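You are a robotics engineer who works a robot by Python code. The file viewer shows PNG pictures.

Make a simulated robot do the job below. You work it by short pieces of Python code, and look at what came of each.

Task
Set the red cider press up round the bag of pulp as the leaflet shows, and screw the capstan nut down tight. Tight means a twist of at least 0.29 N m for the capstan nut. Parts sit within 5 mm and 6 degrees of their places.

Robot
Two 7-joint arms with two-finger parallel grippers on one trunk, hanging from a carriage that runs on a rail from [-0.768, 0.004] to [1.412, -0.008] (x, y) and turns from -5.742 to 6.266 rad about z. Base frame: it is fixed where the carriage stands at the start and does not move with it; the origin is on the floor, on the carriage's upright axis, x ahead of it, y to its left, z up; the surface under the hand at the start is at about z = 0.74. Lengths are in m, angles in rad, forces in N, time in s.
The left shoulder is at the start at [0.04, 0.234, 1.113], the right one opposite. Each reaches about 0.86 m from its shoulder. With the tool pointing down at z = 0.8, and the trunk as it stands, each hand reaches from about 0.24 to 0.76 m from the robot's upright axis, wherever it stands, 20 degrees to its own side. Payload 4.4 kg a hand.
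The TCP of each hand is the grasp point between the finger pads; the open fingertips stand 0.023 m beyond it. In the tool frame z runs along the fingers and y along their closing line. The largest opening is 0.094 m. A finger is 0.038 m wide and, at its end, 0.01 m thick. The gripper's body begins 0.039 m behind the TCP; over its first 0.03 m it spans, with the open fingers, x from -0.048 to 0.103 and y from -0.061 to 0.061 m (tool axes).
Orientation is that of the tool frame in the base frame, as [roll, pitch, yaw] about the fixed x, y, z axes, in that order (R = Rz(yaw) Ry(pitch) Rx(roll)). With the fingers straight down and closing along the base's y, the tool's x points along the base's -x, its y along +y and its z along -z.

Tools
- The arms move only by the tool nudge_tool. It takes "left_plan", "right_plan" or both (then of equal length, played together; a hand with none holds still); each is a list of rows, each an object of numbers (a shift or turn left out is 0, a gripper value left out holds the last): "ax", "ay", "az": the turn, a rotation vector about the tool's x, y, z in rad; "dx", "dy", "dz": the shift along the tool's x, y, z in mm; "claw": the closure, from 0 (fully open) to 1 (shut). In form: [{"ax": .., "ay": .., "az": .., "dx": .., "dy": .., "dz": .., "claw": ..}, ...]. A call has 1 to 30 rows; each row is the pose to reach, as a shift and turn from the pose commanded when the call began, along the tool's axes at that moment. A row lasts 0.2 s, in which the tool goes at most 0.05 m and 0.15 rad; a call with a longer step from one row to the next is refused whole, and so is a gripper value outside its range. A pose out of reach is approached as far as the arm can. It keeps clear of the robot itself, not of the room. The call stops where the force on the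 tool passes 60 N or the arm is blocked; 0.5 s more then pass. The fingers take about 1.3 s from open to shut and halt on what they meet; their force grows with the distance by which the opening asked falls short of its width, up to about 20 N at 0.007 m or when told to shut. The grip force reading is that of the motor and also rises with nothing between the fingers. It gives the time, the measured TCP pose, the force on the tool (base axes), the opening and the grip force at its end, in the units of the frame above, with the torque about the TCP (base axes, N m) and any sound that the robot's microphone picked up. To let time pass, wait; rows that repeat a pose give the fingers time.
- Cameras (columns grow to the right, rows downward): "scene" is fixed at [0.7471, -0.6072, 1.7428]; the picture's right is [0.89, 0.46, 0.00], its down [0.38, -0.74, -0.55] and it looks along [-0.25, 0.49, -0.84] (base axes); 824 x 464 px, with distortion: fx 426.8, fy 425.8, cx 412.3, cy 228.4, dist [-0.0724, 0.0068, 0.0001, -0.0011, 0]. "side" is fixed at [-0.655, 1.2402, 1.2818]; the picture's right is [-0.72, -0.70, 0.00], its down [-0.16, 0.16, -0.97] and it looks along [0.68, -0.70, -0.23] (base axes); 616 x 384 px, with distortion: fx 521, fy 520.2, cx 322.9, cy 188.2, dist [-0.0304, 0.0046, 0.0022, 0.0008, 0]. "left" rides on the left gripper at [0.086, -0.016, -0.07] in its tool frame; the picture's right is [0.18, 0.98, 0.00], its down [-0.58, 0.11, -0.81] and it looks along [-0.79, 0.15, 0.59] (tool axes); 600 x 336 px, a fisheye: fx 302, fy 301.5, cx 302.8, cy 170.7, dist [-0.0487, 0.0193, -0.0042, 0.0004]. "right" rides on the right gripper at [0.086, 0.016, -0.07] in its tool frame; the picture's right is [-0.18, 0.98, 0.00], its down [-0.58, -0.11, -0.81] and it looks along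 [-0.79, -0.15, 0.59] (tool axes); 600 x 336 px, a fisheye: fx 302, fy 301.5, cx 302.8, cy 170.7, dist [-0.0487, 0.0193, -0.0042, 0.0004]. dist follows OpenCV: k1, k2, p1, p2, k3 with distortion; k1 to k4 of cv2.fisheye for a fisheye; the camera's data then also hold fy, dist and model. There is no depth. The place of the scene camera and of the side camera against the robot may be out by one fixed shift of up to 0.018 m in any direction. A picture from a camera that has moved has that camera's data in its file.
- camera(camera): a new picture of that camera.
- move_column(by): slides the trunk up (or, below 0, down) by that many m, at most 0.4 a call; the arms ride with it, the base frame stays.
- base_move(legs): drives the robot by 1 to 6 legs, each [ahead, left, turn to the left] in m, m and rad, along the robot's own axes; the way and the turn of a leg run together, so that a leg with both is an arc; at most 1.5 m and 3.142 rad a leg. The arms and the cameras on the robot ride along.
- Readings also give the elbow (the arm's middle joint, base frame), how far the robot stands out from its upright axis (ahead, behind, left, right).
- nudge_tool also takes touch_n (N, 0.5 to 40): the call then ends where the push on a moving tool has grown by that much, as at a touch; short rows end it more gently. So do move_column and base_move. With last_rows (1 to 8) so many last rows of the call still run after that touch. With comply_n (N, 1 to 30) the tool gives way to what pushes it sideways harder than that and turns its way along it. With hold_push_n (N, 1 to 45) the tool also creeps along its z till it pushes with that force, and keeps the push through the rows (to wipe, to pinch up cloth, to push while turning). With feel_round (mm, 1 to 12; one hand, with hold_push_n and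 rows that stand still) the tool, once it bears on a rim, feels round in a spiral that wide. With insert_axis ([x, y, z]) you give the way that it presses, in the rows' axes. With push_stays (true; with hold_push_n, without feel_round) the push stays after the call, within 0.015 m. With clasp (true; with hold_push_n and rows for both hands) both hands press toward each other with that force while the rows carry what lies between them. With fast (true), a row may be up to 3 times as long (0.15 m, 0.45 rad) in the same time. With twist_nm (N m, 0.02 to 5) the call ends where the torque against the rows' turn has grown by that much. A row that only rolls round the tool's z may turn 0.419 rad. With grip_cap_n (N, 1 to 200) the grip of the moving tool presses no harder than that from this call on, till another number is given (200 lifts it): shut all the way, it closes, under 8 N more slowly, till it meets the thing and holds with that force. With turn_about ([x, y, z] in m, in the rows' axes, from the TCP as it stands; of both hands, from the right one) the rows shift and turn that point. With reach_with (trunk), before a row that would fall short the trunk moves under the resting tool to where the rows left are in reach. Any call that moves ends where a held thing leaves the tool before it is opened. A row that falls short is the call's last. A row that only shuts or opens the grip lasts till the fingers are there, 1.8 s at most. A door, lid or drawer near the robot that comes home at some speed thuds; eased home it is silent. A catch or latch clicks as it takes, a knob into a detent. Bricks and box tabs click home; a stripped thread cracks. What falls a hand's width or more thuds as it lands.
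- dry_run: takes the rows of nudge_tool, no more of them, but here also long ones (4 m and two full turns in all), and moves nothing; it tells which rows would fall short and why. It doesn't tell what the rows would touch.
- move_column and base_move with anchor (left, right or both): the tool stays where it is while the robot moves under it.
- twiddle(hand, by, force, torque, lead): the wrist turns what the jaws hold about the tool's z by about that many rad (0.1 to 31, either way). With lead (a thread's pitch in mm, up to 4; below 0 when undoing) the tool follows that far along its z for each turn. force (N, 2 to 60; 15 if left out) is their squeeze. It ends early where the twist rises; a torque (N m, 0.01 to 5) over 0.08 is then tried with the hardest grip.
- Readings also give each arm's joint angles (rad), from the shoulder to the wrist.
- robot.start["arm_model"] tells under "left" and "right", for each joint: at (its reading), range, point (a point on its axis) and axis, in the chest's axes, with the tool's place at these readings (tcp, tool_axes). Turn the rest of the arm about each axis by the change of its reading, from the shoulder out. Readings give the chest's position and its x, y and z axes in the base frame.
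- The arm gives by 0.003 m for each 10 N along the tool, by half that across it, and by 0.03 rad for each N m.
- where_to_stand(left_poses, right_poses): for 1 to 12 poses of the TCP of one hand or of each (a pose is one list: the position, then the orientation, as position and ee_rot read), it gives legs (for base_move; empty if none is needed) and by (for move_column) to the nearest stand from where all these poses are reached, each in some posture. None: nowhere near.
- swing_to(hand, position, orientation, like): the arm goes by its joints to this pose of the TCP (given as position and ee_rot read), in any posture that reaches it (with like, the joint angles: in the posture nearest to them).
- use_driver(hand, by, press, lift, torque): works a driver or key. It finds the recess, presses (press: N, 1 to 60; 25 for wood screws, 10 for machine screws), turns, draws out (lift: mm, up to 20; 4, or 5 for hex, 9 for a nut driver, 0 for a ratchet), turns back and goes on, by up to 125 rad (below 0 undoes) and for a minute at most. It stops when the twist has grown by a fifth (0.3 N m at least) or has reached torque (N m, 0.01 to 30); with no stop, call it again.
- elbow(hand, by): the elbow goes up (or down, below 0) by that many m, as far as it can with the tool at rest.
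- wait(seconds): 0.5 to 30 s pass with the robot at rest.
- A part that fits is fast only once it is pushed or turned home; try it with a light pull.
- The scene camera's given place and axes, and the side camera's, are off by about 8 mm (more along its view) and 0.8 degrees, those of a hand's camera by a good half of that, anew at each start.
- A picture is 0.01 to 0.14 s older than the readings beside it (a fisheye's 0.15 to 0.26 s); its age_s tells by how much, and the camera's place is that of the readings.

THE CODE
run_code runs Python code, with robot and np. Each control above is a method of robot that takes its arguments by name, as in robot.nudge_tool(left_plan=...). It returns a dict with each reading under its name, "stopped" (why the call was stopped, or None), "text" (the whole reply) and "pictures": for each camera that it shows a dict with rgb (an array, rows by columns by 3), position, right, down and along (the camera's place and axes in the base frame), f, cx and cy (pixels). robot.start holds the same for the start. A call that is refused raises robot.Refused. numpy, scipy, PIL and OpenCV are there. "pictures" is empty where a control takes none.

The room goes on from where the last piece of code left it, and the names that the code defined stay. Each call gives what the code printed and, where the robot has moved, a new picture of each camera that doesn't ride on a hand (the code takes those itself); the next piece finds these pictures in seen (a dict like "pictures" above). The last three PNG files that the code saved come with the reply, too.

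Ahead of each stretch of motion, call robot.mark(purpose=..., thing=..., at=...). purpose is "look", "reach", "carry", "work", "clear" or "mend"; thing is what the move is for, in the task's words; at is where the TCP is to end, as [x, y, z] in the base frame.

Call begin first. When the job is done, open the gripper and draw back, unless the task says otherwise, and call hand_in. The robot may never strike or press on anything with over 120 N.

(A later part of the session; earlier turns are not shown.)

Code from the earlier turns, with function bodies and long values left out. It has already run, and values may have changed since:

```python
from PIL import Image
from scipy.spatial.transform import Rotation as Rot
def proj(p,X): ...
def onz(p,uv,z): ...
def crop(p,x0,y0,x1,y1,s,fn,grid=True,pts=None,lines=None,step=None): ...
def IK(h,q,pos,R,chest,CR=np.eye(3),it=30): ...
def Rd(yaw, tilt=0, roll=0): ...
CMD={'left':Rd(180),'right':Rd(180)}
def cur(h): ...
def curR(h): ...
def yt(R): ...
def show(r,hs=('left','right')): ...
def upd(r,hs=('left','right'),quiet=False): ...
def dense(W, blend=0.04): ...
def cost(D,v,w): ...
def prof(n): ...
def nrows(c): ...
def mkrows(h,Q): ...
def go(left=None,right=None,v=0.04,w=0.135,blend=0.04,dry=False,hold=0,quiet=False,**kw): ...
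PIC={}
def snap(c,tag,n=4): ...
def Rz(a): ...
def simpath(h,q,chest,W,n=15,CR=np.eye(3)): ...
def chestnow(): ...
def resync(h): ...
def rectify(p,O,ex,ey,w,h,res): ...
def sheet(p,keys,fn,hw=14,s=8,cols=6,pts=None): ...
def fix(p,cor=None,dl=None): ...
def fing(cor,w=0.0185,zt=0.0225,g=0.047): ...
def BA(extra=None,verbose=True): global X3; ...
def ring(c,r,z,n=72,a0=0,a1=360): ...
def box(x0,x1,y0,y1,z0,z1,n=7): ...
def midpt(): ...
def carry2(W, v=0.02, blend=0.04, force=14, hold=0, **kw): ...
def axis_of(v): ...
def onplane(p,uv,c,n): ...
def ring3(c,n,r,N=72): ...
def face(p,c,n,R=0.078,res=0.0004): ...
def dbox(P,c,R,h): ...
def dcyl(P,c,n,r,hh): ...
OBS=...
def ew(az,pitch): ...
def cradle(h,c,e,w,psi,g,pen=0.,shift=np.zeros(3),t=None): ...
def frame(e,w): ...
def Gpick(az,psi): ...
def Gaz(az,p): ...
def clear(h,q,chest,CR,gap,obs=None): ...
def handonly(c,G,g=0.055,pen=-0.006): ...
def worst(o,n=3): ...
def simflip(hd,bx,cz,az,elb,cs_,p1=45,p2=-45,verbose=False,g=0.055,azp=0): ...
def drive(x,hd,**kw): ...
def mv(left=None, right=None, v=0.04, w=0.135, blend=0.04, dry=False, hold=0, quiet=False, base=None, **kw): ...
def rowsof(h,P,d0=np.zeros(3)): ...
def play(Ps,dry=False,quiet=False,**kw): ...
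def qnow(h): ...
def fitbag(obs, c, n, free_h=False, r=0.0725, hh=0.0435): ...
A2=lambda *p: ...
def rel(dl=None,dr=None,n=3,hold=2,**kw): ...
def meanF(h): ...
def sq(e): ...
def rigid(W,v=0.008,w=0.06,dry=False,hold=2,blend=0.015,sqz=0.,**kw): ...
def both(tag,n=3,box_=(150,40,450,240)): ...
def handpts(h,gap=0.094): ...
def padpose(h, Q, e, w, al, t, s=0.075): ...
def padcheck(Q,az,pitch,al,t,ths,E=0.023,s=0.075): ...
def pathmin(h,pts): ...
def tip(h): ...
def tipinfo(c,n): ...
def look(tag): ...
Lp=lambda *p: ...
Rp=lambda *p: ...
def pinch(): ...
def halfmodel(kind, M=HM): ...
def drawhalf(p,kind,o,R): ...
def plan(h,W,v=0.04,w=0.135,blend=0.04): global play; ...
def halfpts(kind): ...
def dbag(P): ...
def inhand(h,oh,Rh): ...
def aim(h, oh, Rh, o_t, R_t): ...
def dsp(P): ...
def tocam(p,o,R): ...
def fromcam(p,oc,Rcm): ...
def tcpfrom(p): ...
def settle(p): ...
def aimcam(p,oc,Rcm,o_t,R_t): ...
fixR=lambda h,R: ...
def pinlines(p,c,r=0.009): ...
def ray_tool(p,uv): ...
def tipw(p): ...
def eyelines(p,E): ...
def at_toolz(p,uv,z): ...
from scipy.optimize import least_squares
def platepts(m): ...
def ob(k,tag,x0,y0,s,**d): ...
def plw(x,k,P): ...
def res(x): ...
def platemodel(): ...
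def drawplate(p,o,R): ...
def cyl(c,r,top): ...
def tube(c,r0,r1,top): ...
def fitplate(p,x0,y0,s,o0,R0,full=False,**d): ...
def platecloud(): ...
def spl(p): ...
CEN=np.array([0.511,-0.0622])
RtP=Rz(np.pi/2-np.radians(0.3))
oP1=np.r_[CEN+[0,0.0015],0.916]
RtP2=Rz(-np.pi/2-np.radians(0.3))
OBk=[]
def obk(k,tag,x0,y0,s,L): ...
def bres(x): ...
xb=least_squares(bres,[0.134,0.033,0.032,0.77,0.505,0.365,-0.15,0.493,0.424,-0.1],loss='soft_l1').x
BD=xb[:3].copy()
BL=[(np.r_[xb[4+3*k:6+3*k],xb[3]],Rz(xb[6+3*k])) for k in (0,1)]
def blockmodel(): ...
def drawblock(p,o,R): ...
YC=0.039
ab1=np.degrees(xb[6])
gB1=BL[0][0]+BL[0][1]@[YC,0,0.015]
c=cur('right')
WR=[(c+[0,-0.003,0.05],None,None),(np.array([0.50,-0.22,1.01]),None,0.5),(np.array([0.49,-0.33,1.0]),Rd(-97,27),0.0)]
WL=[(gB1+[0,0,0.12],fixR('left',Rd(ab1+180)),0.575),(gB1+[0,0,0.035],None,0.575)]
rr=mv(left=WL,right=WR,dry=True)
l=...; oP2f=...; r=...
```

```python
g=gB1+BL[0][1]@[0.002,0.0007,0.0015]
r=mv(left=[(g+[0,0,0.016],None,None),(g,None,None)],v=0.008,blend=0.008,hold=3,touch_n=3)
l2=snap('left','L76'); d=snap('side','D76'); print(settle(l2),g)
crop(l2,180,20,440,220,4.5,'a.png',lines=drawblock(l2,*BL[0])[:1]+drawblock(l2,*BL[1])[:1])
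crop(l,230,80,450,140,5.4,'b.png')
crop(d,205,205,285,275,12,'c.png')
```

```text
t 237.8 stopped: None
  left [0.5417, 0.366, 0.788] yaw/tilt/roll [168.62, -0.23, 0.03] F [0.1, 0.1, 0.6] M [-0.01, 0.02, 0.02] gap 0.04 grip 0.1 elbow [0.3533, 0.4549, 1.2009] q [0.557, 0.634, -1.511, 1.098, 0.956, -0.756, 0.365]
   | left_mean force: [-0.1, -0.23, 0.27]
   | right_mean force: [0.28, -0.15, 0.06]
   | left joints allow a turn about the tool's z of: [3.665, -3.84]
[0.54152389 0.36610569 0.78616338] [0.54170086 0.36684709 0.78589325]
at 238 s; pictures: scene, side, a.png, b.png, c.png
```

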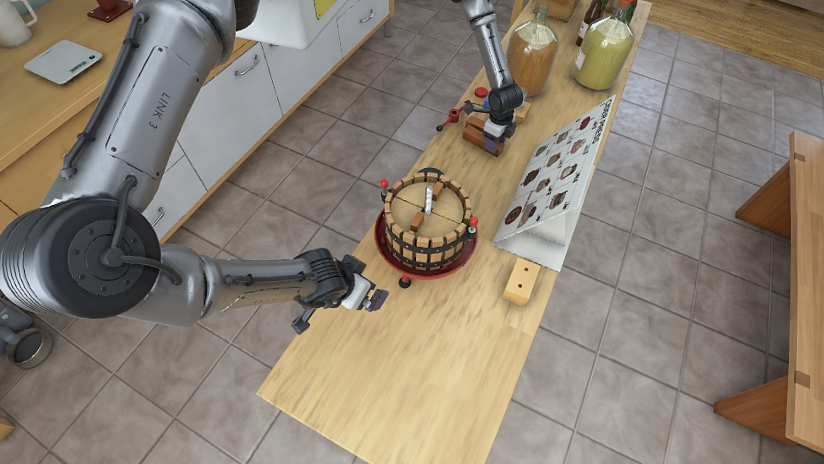

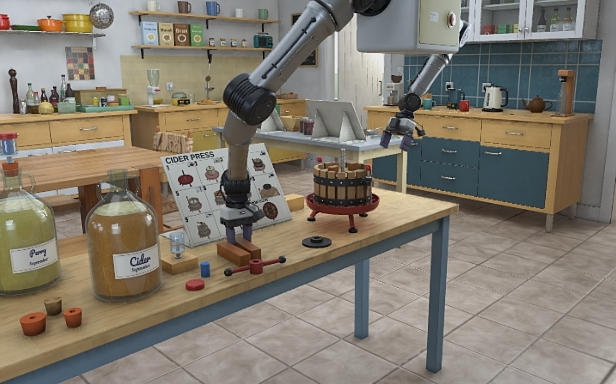

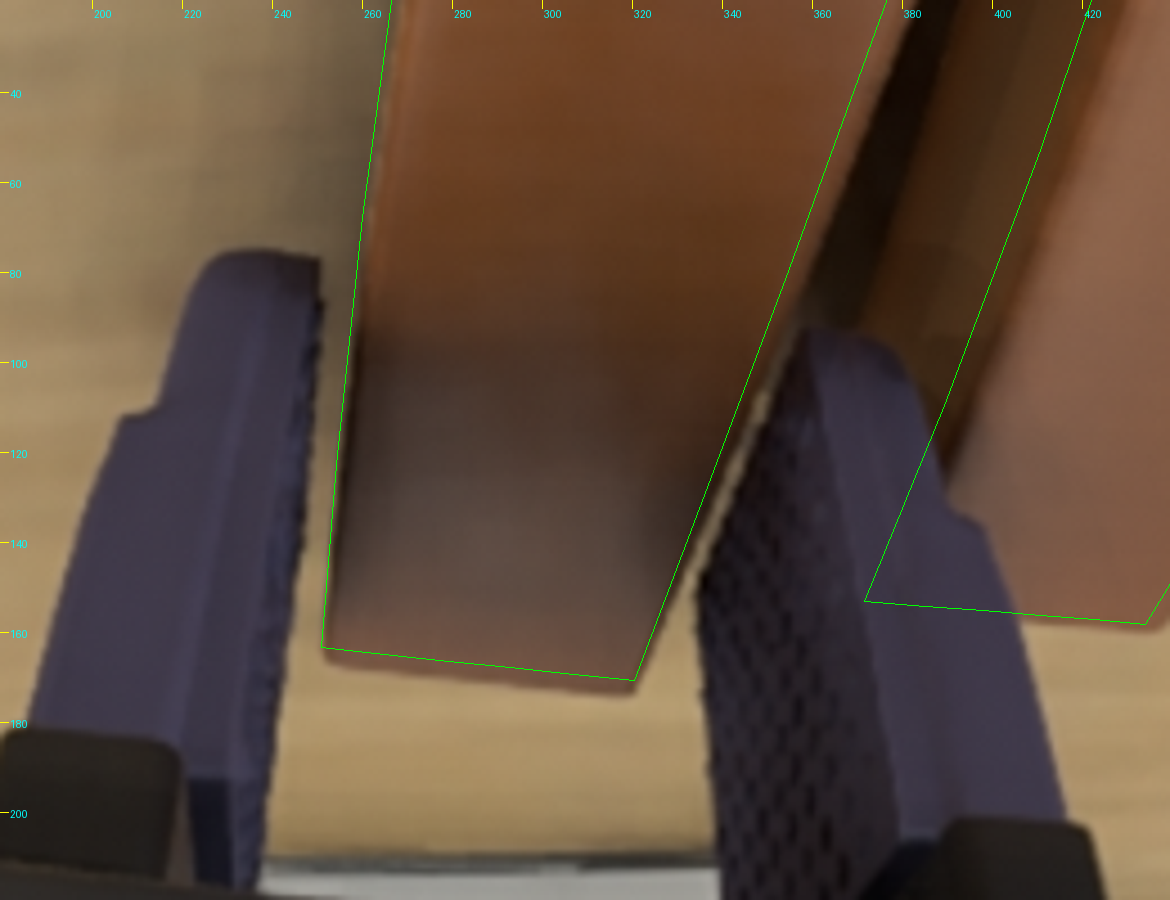

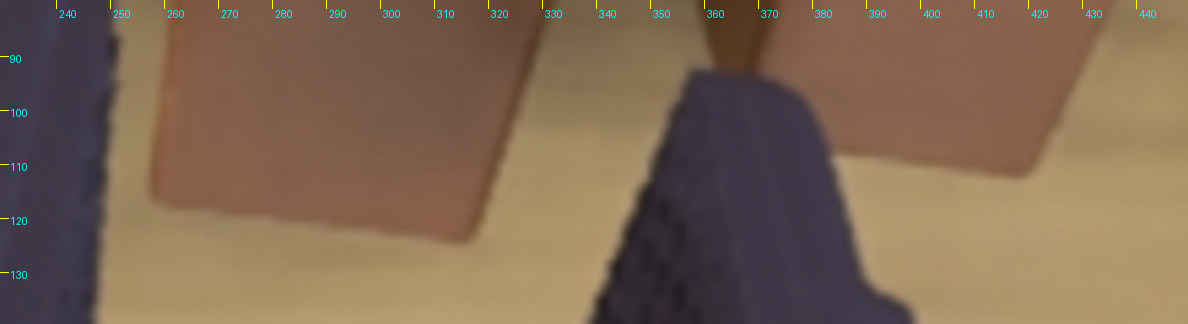

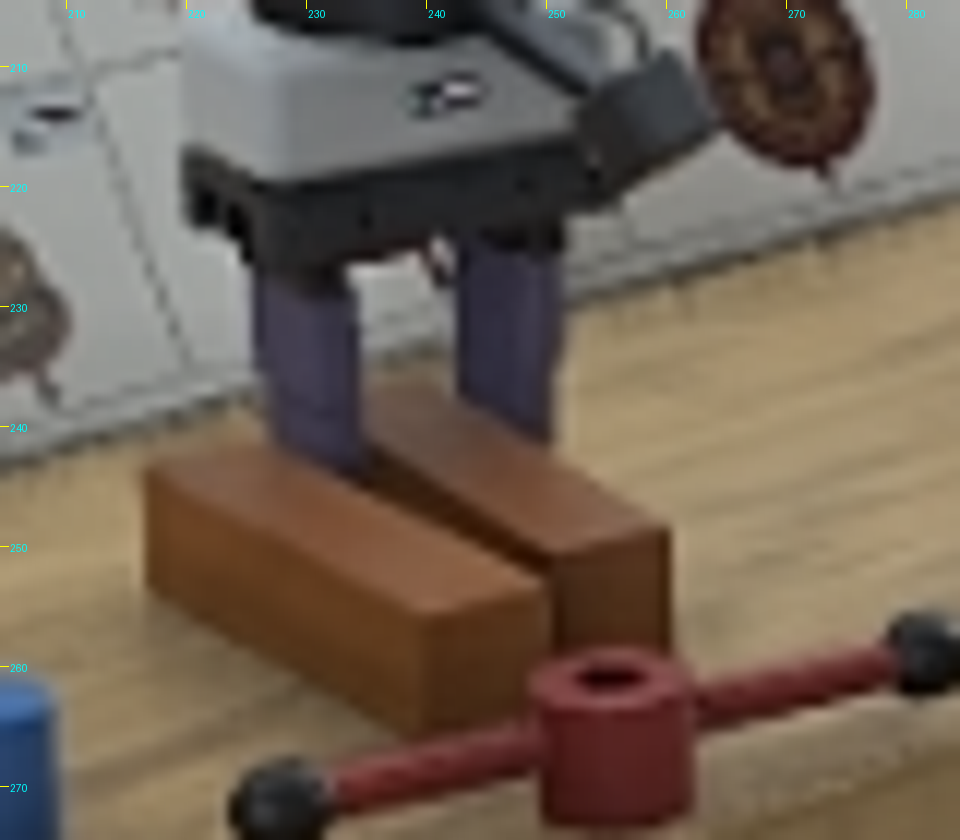

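```python
c=cur('left')
r=mv(left=[(c+[0,0.0005,-0.001],None,1.0)],hold=5,grip_cap_n=200)
l=snap('left','L77'); print(settle(l)); GB0=dict(tcp=cur('left'),R=curR('left'))
robot.mark(purpose="carry",thing="first block",at=[0.539,-0.101,0.966])
c=cur('left')
r=mv(left=[(c+[0,-0.002,0.02],None,None)],v=0.01,hold=3)
l2=snap('left','L78'); d=snap('side','D78'); print(settle(l2))
Image.fromarray(np.c_['1,3',l['rgb'][0:220,200:420],l2['rgb'][0:220,200:420]]).resize((1320,660),Image.BICUBIC).save('a.png')
crop(d,205,205,285,275,12,'c.png')
```

```text
t 239.1 stopped: None
  left [0.5417, 0.3678, 0.787] yaw/tilt/roll [168.62, -0.23, 0.03] F [-0.7, 0.1, 2.3] M [-0.01, 0.03, -0.02] gap 0.0336 grip 19.7 elbow [0.3544, 0.4584, 1.2002] q [0.574, 0.639, -1.541, 1.101, 0.972, -0.747, 0.374]
   | left_mean force: [-0.63, -0.13, 2.25]
   | right_mean force: [-0.14, 0.1, 0.12]
   | left joints allow a turn about the tool's z of: [3.665, -3.84]
[0.54183682 0.36756423 0.78607935]
t 240.4 stopped: None
  left [0.5408, 0.3643, 0.8069] yaw/tilt/roll [168.62, -0.11, 0.03] F [0.2, 0.2, -0.9] M [0.0, -0.03, -0.01] gap 0.0336 grip 19.7 elbow [0.35, 0.4704, 1.2109] q [0.588, 0.686, -1.534, 1.208, 0.935, -0.794, 0.429]
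   | left_mean force: [-0.47, 0.2, -0.73]
   | right_mean force: [0.03, 0.09, -0.07]
   | left joints allow a turn about the tool's z of: [3.84, -3.84]
[0.54135642 0.36435226 0.80621489]
at 240 s; pictures: scene, side, a.png, c.png
```

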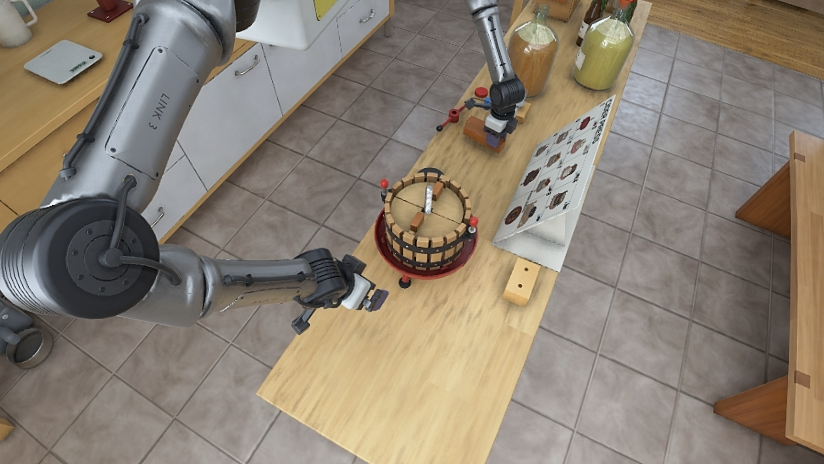

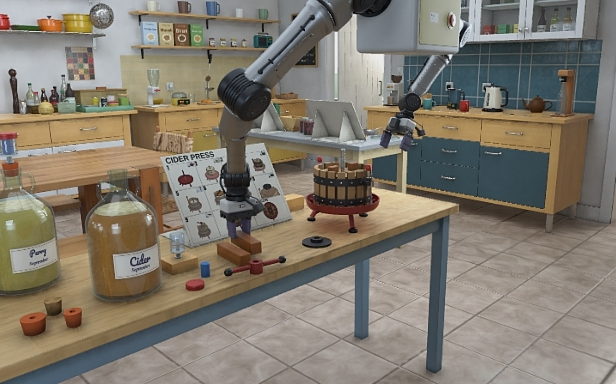

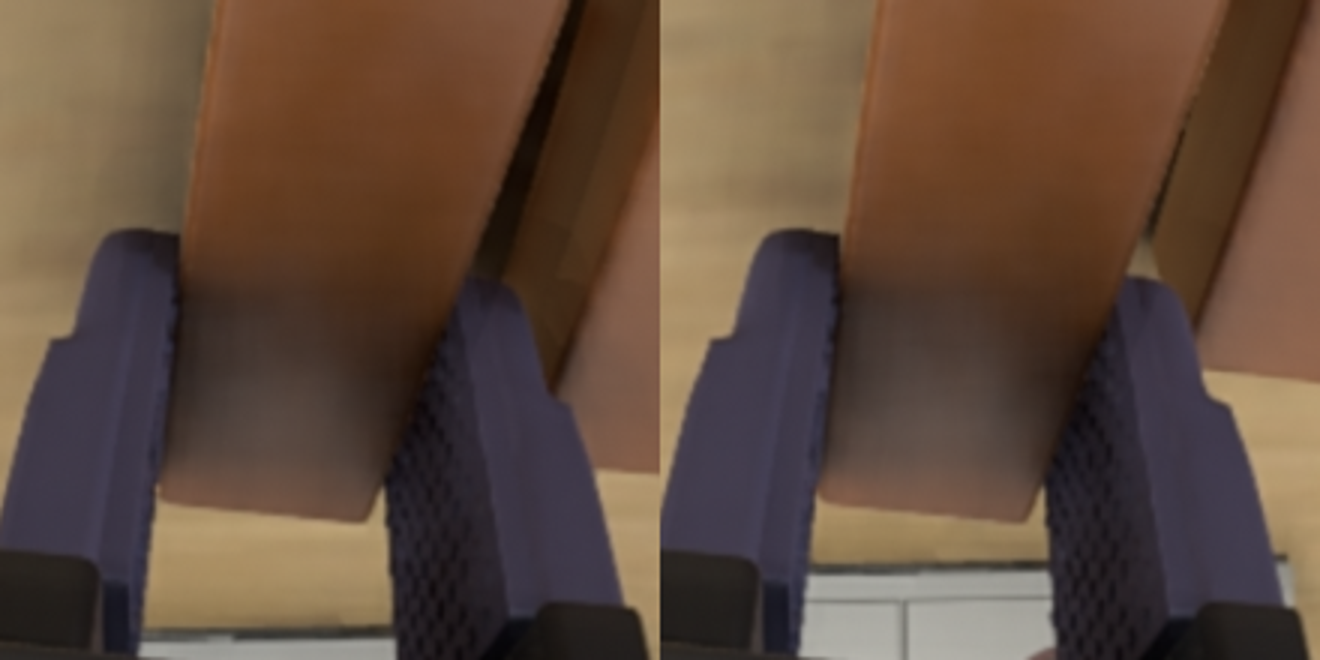

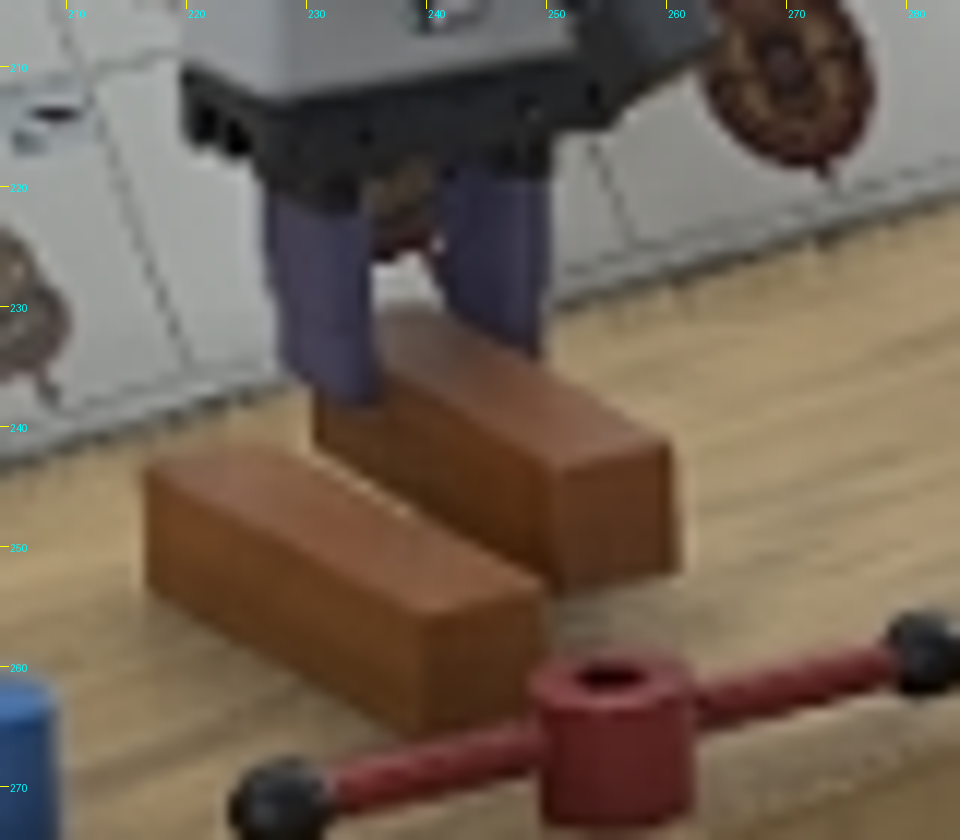

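```python
BD[1]=0.034
def fitblock(p,o0,R0,corn,edges):
    f=fix(p)
    def pose(x): return o0+x[:3],Rz(x[3])@R0
    def rs(x):
        o,R=pose(x); out=[proj(f,o+R@(np.array(sg)*[BD[0]/2,BD[1]/2,BD[2]]))[0]-np.array(uv) for sg,uv in corn]
        for sy,uv in edges:
            P=R.T@(onz(f,uv,o[2])[0]-o); out.append([(P[1]-sy*BD[1]/2)*2500])
        return np.concatenate(out)
    x=least_squares(rs,np.zeros(4),x_scale=0.01).x; print('fit',x.round(4),rs(x).round(1)); return pose(x)
cv=lambda x,y:(200+x/3-.5,y/3-.5)
oB,RB=fitblock(l,*BL[0],[((1,-1,0),cv(159,499)),((1,1,0),cv(366,524))],[(-1,cv(216,1)),(1,cv(571,1)),(-1,cv(194,150)),(1,cv(508,150))])
t_,R_=tcpfrom(l); ohB=R_.T@(oB-t_); RhB=R_.T@RB; print(ohB,Rot.from_matrix(RhB@np.diag([-1,1,-1])).as_rotvec(degrees=True))
ocB,RcB=tocam(l,oB,RB)
crop(l,200,0,420,220,4,'a.png',lines=drawblock(l,oB,RB)[:1])
BC=np.array([[x,y,z] for x in np.linspace(-.067,.067,21) for y in np.linspace(-.017,.017,5) for z in (0,-.016,-.032)])
OBS['handle1']=lambda P:dbox(P,np.r_[CEN+[0,0.051],0.93],np.eye(3),np.array([.009,.0195,.0133])); OBS['handle2']=lambda P:dbox(P,np.r_[CEN+[0,-0.051],0.93],np.eye(3),np.array([.009,.0195,.0133]))
for k in ('block1',): OBS.pop(k,None)
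RtB=Rz(-np.pi/2-np.radians(0.3)); settle(l2)
Pt,Rcmd=aimcam(l2,ocB,RcB,np.r_[CEN+[0.028+0.022,0],0.99],RtB); print(Pt)
c=cur('left')
W=[(c+[0,-0.01,0.06],None,None),(np.array([0.56,0.22,0.99]),Rd(130),None),(Pt+[0,0.12,0.012],Rcmd,None),(Pt,None,None)]
q=qnow('left'); ch,CR=chestnow()
for Pp,R,cl in plan('left',W,v=0.03,w=0.12,blend=0.04):
    q,e=IK('left',q,Pp,R,ch,CR); Hp=Pp+(ohB+BC@RhB.T)@R.T
    print(Pp.round(3),worst({k:OBS[k](Hp).min() for k in ('basket','spindle','pinB','pinA','leaflet','block2')},2),worst(clear('left',q,ch,CR,0.034),2),q.round(2))
rr=mv(left=W,dry=True)
```

```text
fit [ 0.004   0.0016  0.     -0.0029] [-0.7  0.4  0.2 -0.4 -0.2  1.  -0.3 -1. ]
[0.03752151 0.00110488 0.01582877] [-0.04202104 -0.15311032  0.09439237]
[ 0.55921544 -0.09981178  1.00641434]
[0.541 0.363 0.816] [('block2', 0.01), ('leaflet', 0.09)] [('lH-block2', 0.025), ('lH-table', 0.054)] [ 0.6   0.7  -1.54  1.25  0.93 -0.82  0.44]
[0.541 0.359 0.838] [('block2', 0.024), ('leaflet', 0.098)] [('lH-block2', 0.046), ('lH-table', 0.076)] [ 0.61  0.74 -1.53  1.35  0.91 -0.87  0.49]
[0.542 0.349 0.865] [('block2', 0.051), ('leaflet', 0.111)] [('lH-block2', 0.075), ('lH-table', 0.103)] [ 0.64  0.78 -1.54  1.46  0.89 -0.93  0.52]
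[0.545 0.331 0.888] [('block2', 0.076), ('leaflet', 0.12)] [('lH-block2', 0.102), ('lH-table', 0.126)] [ 0.68  0.79 -1.55  1.55  0.87 -0.99  0.5 ]
[0.548 0.309 0.908] [('block2', 0.098), ('leaflet', 0.127)] [('lH-block2', 0.128), ('lH-leaflet', 0.144)] [ 0.71  0.79 -1.57  1.63  0.86 -1.05  0.46]
[0.551 0.288 0.927] [('block2', 0.121), ('leaflet', 0.134)] [('lH-leaflet', 0.151), ('lH-block2', 0.155)] [ 0.75  0.78 -1.58  1.69  0.86 -1.1   0.42]
[0.554 0.266 0.947] [('leaflet', 0.142), ('block2', 0.144)] [('lH-leaflet', 0.157), ('lH-basket', 0.167)] [ 0.78  0.76 -1.6   1.75  0.86 -1.16  0.37]
[0.556 0.245 0.967] [('leaflet', 0.15), ('block2', 0.167)] [('lH-basket', 0.156), ('lH-leaflet', 0.164)] [ 0.82  0.73 -1.61  1.8   0.87 -1.21  0.32]
[0.559 0.221 0.983] [('basket', 0.153), ('leaflet', 0.157)] [('lH-basket', 0.145), ('lH-handle1', 0.17)] [ 0.86  0.7  -1.63  1.84  0.88 -1.25  0.27]
[0.56  0.193 0.993] [('basket', 0.125), ('leaflet', 0.163)] [('lH-basket', 0.129), ('lH-handle1', 0.154)] [ 0.88  0.64 -1.65  1.86  0.88 -1.29  0.22]
[0.56  0.165 0.998] [('basket', 0.097), ('leaflet', 0.167)] [('lH-basket', 0.104), ('lH-handle1', 0.133)] [ 0.9   0.58 -1.67  1.86  0.88 -1.32  0.18]
[0.56  0.136 1.002] [('basket', 0.069), ('spindle', 0.162)] [('lH-basket', 0.081), ('lH-handle1', 0.108)] [ 0.92  0.51 -1.68  1.85  0.89 -1.35  0.13]
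[0.56  0.107 1.006] [('basket', 0.044), ('spindle', 0.134)] [('lH-basket', 0.062), ('lH-handle1', 0.085)] [ 0.93  0.44 -1.7   1.83  0.89 -1.37  0.08]
[0.559 0.078 1.01 ] [('basket', 0.027), ('spindle', 0.106)] [('lH-basket', 0.052), ('lH-handle1', 0.066)] [ 0.95  0.37 -1.72  1.8   0.9  -1.38  0.02]
[0.559 0.049 1.014] [('basket', 0.029), ('spindle', 0.079)] [('lH-handle1', 0.053), ('lH-basket', 0.054)] [ 0.96  0.29 -1.73  1.77  0.92 -1.4  -0.04]
[0.559 0.02  1.016] [('basket', 0.031), ('spindle', 0.053)] [('lH-handle1', 0.051), ('lH-basket', 0.055)] [ 0.97  0.22 -1.74  1.73  0.93 -1.41 -0.08]
[ 0.559 -0.01   1.015] [('basket', 0.03), ('spindle', 0.031)] [('lH-spindle', 0.03), ('lH-handle1', 0.05)] [ 0.96  0.14 -1.75  1.67  0.93 -1.41 -0.09]
[ 0.559 -0.039  1.013] [('spindle', 0.024), ('basket', 0.028)] [('lH-spindle', 0.011), ('lH-pinA', 0.04)] [ 0.95  0.07 -1.75  1.6   0.93 -1.42 -0.09]
[ 0.559 -0.068  1.01 ] [('spindle', 0.024), ('basket', 0.025)] [('lH-spindle', 0.01), ('lH-pinA', 0.038)] [ 0.94 -0.01 -1.74  1.53  0.94 -1.42 -0.09]
[ 0.559 -0.09   1.007] [('basket', 0.022), ('spindle', 0.025)] [('lH-spindle', 0.011), ('lH-pinA', 0.036)] [ 0.93 -0.07 -1.74  1.46  0.94 -1.41 -0.09]
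[ 0.559 -0.1    1.006] [('basket', 0.021), ('spindle', 0.025)] [('lH-spindle', 0.017), ('lH-pinA', 0.038)] [ 0.92 -0.1  -1.75  1.43  0.94 -1.41 -0.09]
17 rows: every row is in reach
at 240 s; pictures: scene, side, a.png
```

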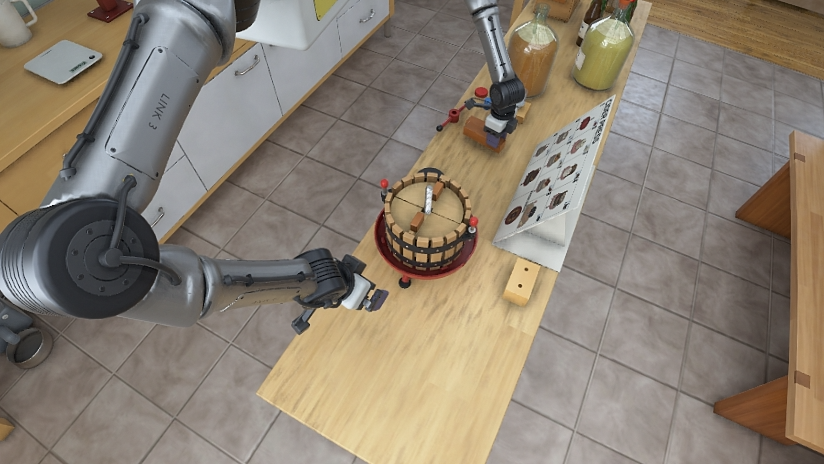

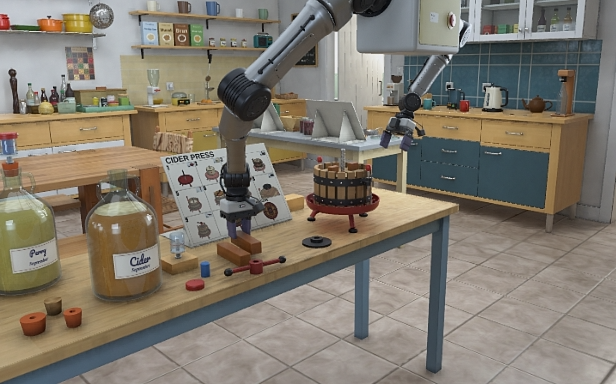

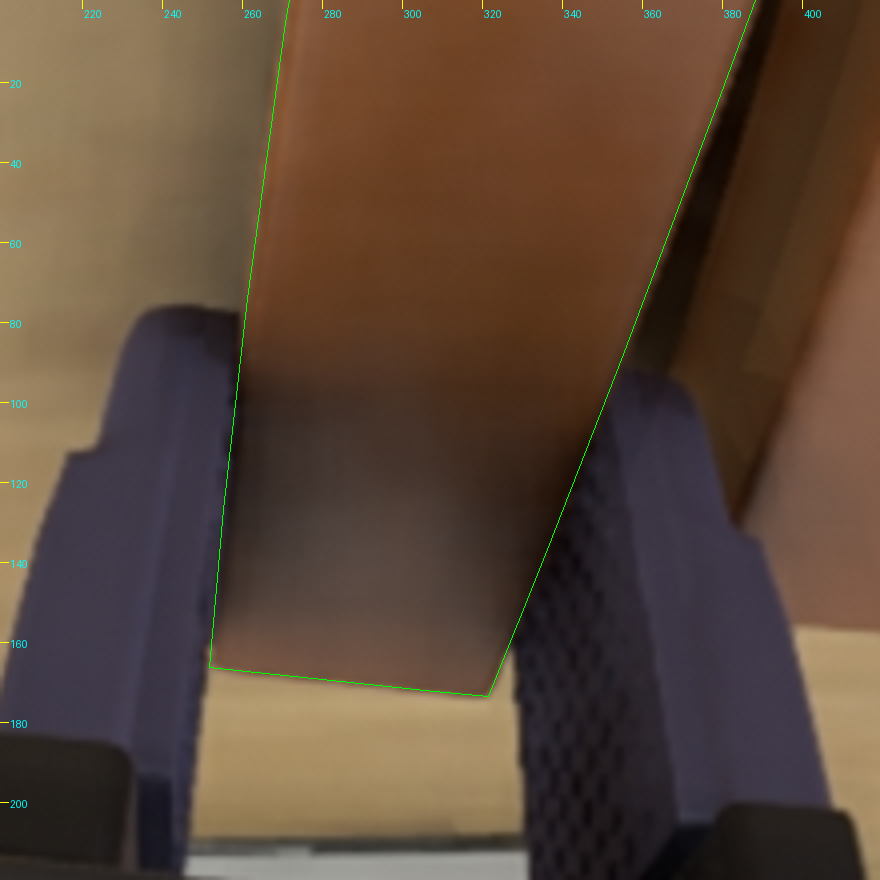

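```python
W=[(c+[0,-0.01,0.06],None,None),(np.array([0.565,0.22,0.99]),Rd(130),None),(Pt+[0.01,0.12,0.012],Rcmd,None),(Pt+[0.008,0.03,0.004],None,None),(Pt+[0.002,0,0],None,None)]
r=mv(left=W,v=0.03,w=0.12,blend=0.03,hold=3)
l=snap('left','L79'); s=snap('scene','S79'); p=snap('right','R79'); print(settle(l))
o,R=fromcam(l,ocB,RcB); print(o,o[:2]-CEN,Rot.from_matrix(R@RtB.T).as_rotvec(degrees=True))
def pl2(p): return drawplate(p,oP1,RtP)+drawplate(p,oP2f,RtP2)
crop(l,100,0,550,230,2.6,'a.png',lines=drawblock(l,o,R)[:1]+pl2(l)+spl(l))
crop(s,350,140,510,290,7,'b.png',lines=drawblock(s,o,R))
crop(p,250,110,430,215,6,'c.png',lines=drawblock(p,o,R)+spl(p)+pl2(p)[2::3])
```

```text
t 245.3 stopped: None
  left [0.5649, -0.1006, 1.0079] yaw/tilt/roll [90.01, -0.29, 0.55] F [0.1, 0.4, -1.6] M [-0.06, 0.02, 0.05] gap 0.0336 grip 20.0 elbow [0.5087, 0.2152, 1.2411] q [0.923, -0.094, -1.737, 1.424, 0.93, -1.41, -0.089]
   | left_mean force: [-0.1, 0.17, -0.86]
   | right_mean force: [-0.1, 0.15, -0.06]
   | left joints allow a turn about the tool's z of: [3.142, -3.142]
[ 0.56500447 -0.10005621  1.00776759]
[ 0.56632807 -0.06195053  0.99191092] [0.05532807 0.00024947] [-0.01090933 -0.56726168  0.25126736]
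at 245 s; pictures: scene, side, a.png, b.png, c.png
```

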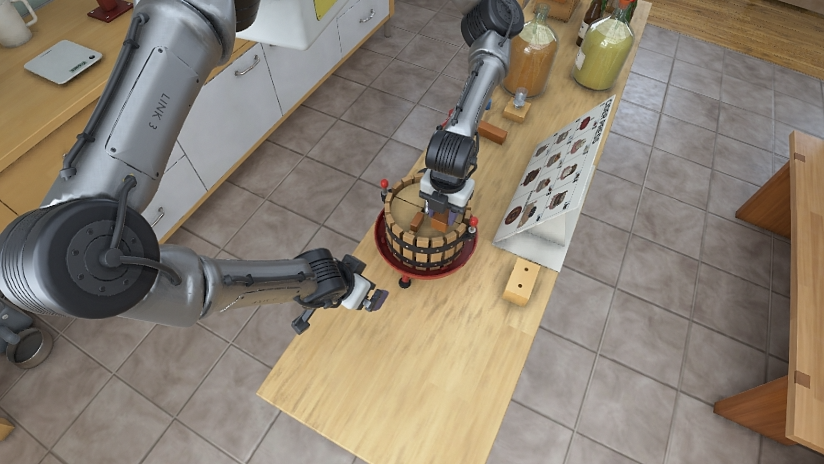

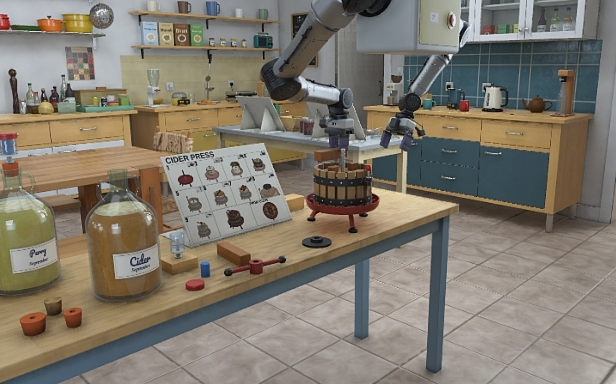

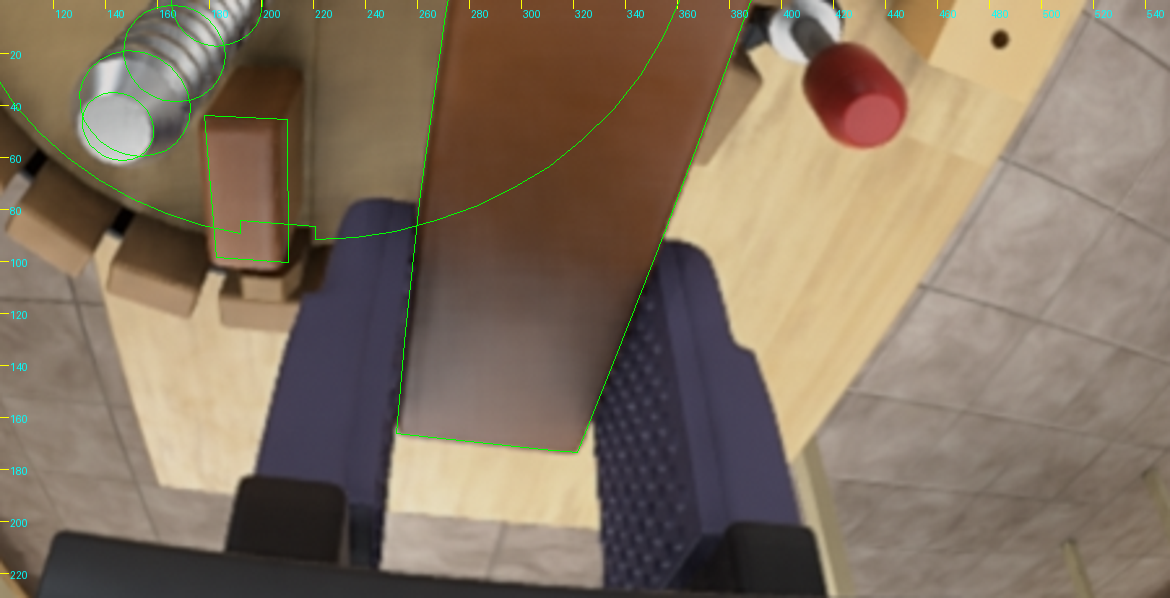

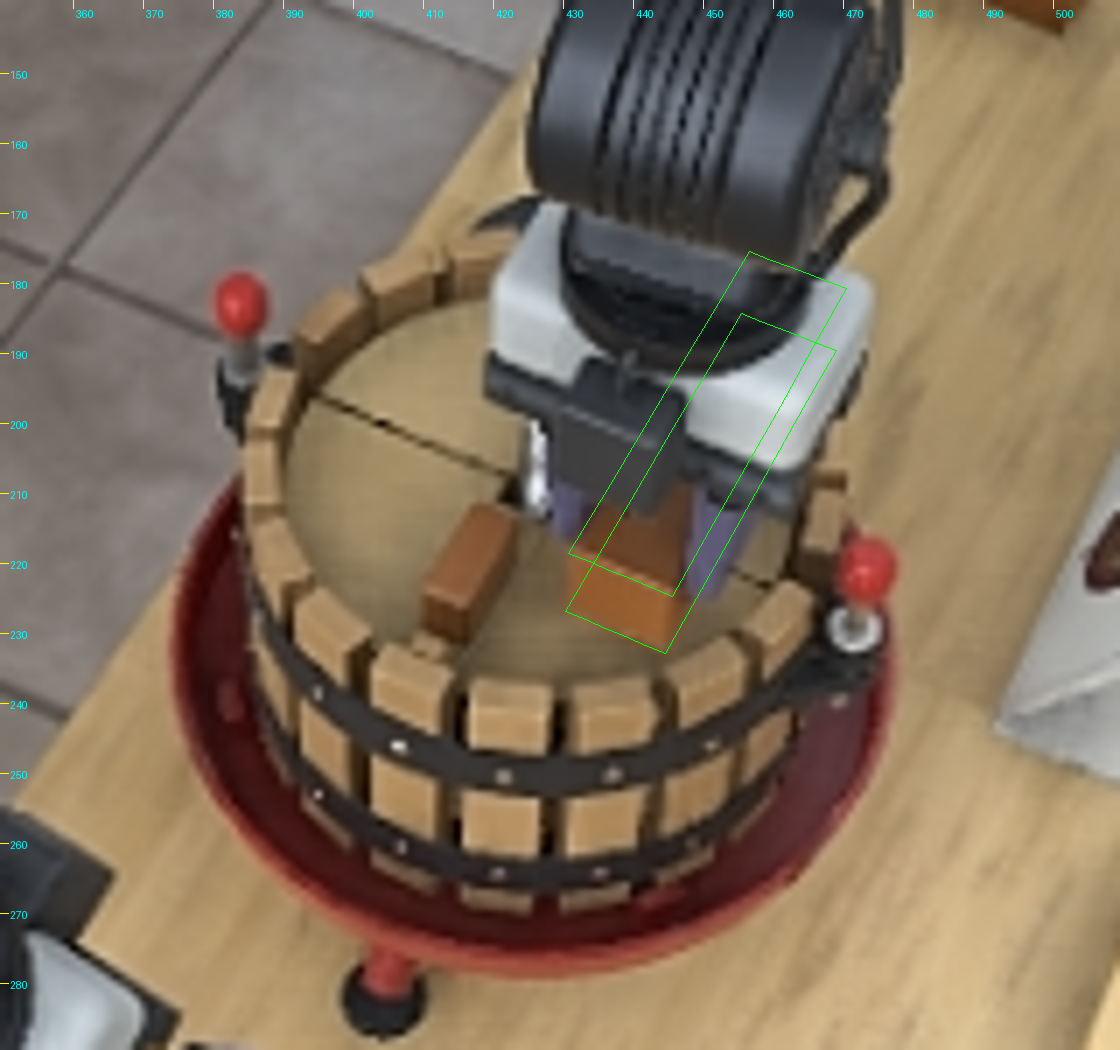

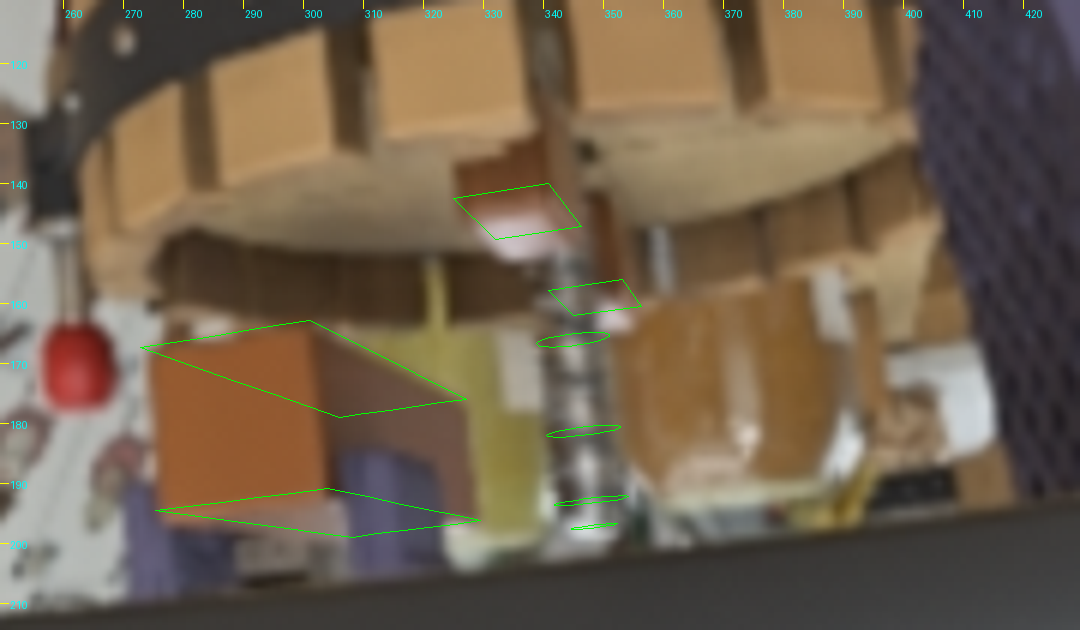

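```python
Pt,Rcmd=aimcam(l,ocB,RcB,np.r_[CEN+[0.030,0],0.981],RtB); c=cur('left'); print(Pt-c)
r=mv(left=[(Pt,Rcmd,None)],v=0.008,hold=3,touch_n=3)
l=snap('left','L80'); s=snap('scene','S80'); p=snap('right','R80'); print(settle(l))
o,R=fromcam(l,ocB,RcB); print(o,o[:2]-CEN,Rot.from_matrix(R@RtB.T).as_rotvec(degrees=True))
crop(l,100,0,550,230,2.6,'a.png',lines=drawblock(l,o,R)[:1]+pl2(l)+spl(l))
crop(p,250,110,430,215,6,'c.png',lines=drawblock(p,o,R)+spl(p)+pl2(p)[2::3])
```

```text
[-0.02533708 -0.00024709 -0.01090596]
t 247.4 stopped: None
  left [0.5403, -0.1007, 0.9983] yaw/tilt/roll [89.5, -0.29, -0.15] F [-0.2, -0.2, -1.1] M [-0.02, 0.0, -0.02] gap 0.0336 grip 19.6 elbow [0.5022, 0.2192, 1.2314] q [0.894, -0.086, -1.761, 1.47, 0.906, -1.419, -0.051]
   | left_mean force: [-0.08, 0.13, -1.25]
   | right_mean force: [-0.3, 0.15, -0.22]
   | left joints allow a turn about the tool's z of: [3.142, -3.142]
[ 0.53966461 -0.09989686  0.99770459]
[ 0.54035337 -0.06148598  0.98150345] [0.02935337 0.00071402] [ 0.19547494  0.21242882 -0.23492012]
at 247 s; pictures: scene, side, a.png, c.png
```

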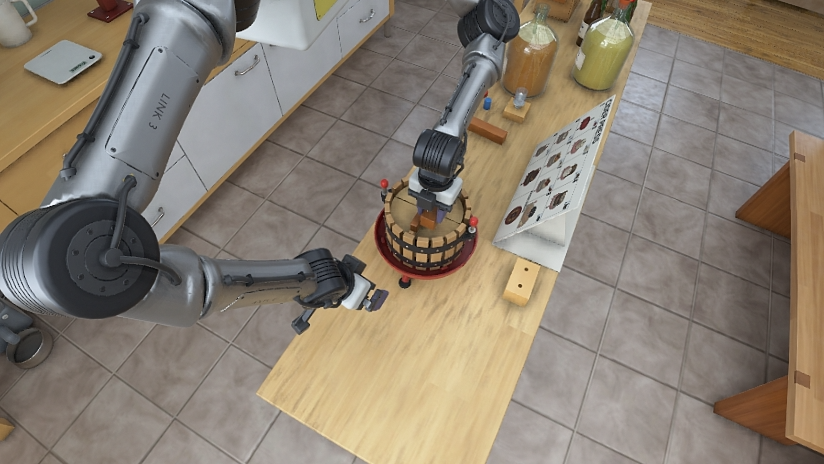

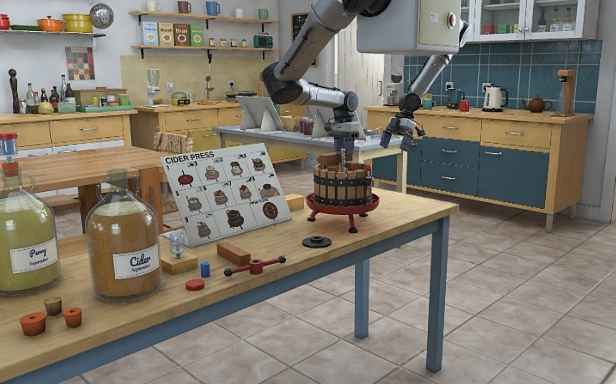

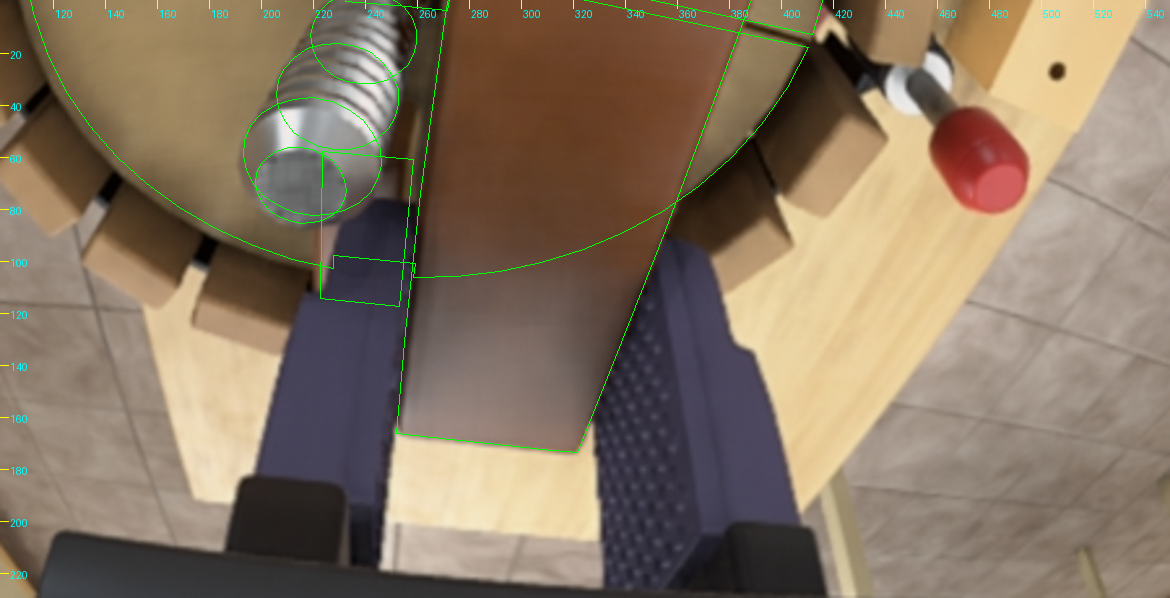

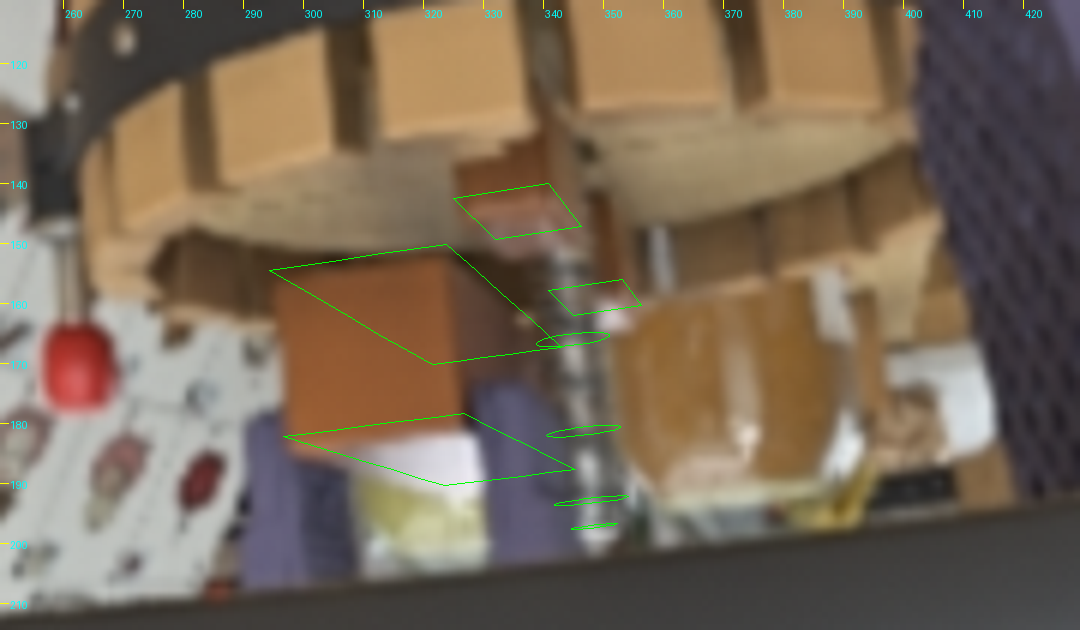

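```python
c=cur('left')
r=mv(left=[(c+[-0.0005,-0.0005,-0.038],None,None)],v=0.004,touch_n=3)
l=snap('left','L81'); s=snap('scene','S81'); p=snap('right','R81'); print(settle(l))
o,R=fromcam(l,ocB,RcB); print(o,o[:2]-CEN,Rot.from_matrix(R@RtB.T).as_rotvec(degrees=True))
crop(l,100,0,550,230,2.6,'a.png',lines=drawblock(l,o,R)[:1]+pl2(l)+spl(l))
crop(p,250,110,430,215,6,'c.png')
```

```text
t 249.9 stopped: stopped in row 10 (left hand): the force on the tool changed by as much as was asked; the commanded pose now lies on the row's line, as far along as the tool got
  left [0.5396, -0.1019, 0.9715] yaw/tilt/roll [89.5, -0.29, -0.15] F [0.1, 0.5, -0.2] M [-0.09, 0.02, -0.02] gap 0.0336 grip 20.6 elbow [0.4951, 0.2109, 1.226] q [0.869, -0.103, -1.792, 1.388, 0.895, -1.356, -0.079]
   | left joints allow a turn about the tool's z of: [3.142, -2.967]
   | stopped in row 10 (left hand): the force on the tool changed by as much as was asked; the commanded pose now lies on the row's line, as far along as the tool got
[ 0.53962298 -0.10112231  0.97053743]
[ 0.54101304 -0.06274681  0.95394891] [ 0.03001304 -0.00054681] [ 0.16265645  0.15025733 -0.27452851]
at 250 s; pictures: scene, side, a.png, c.png
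```

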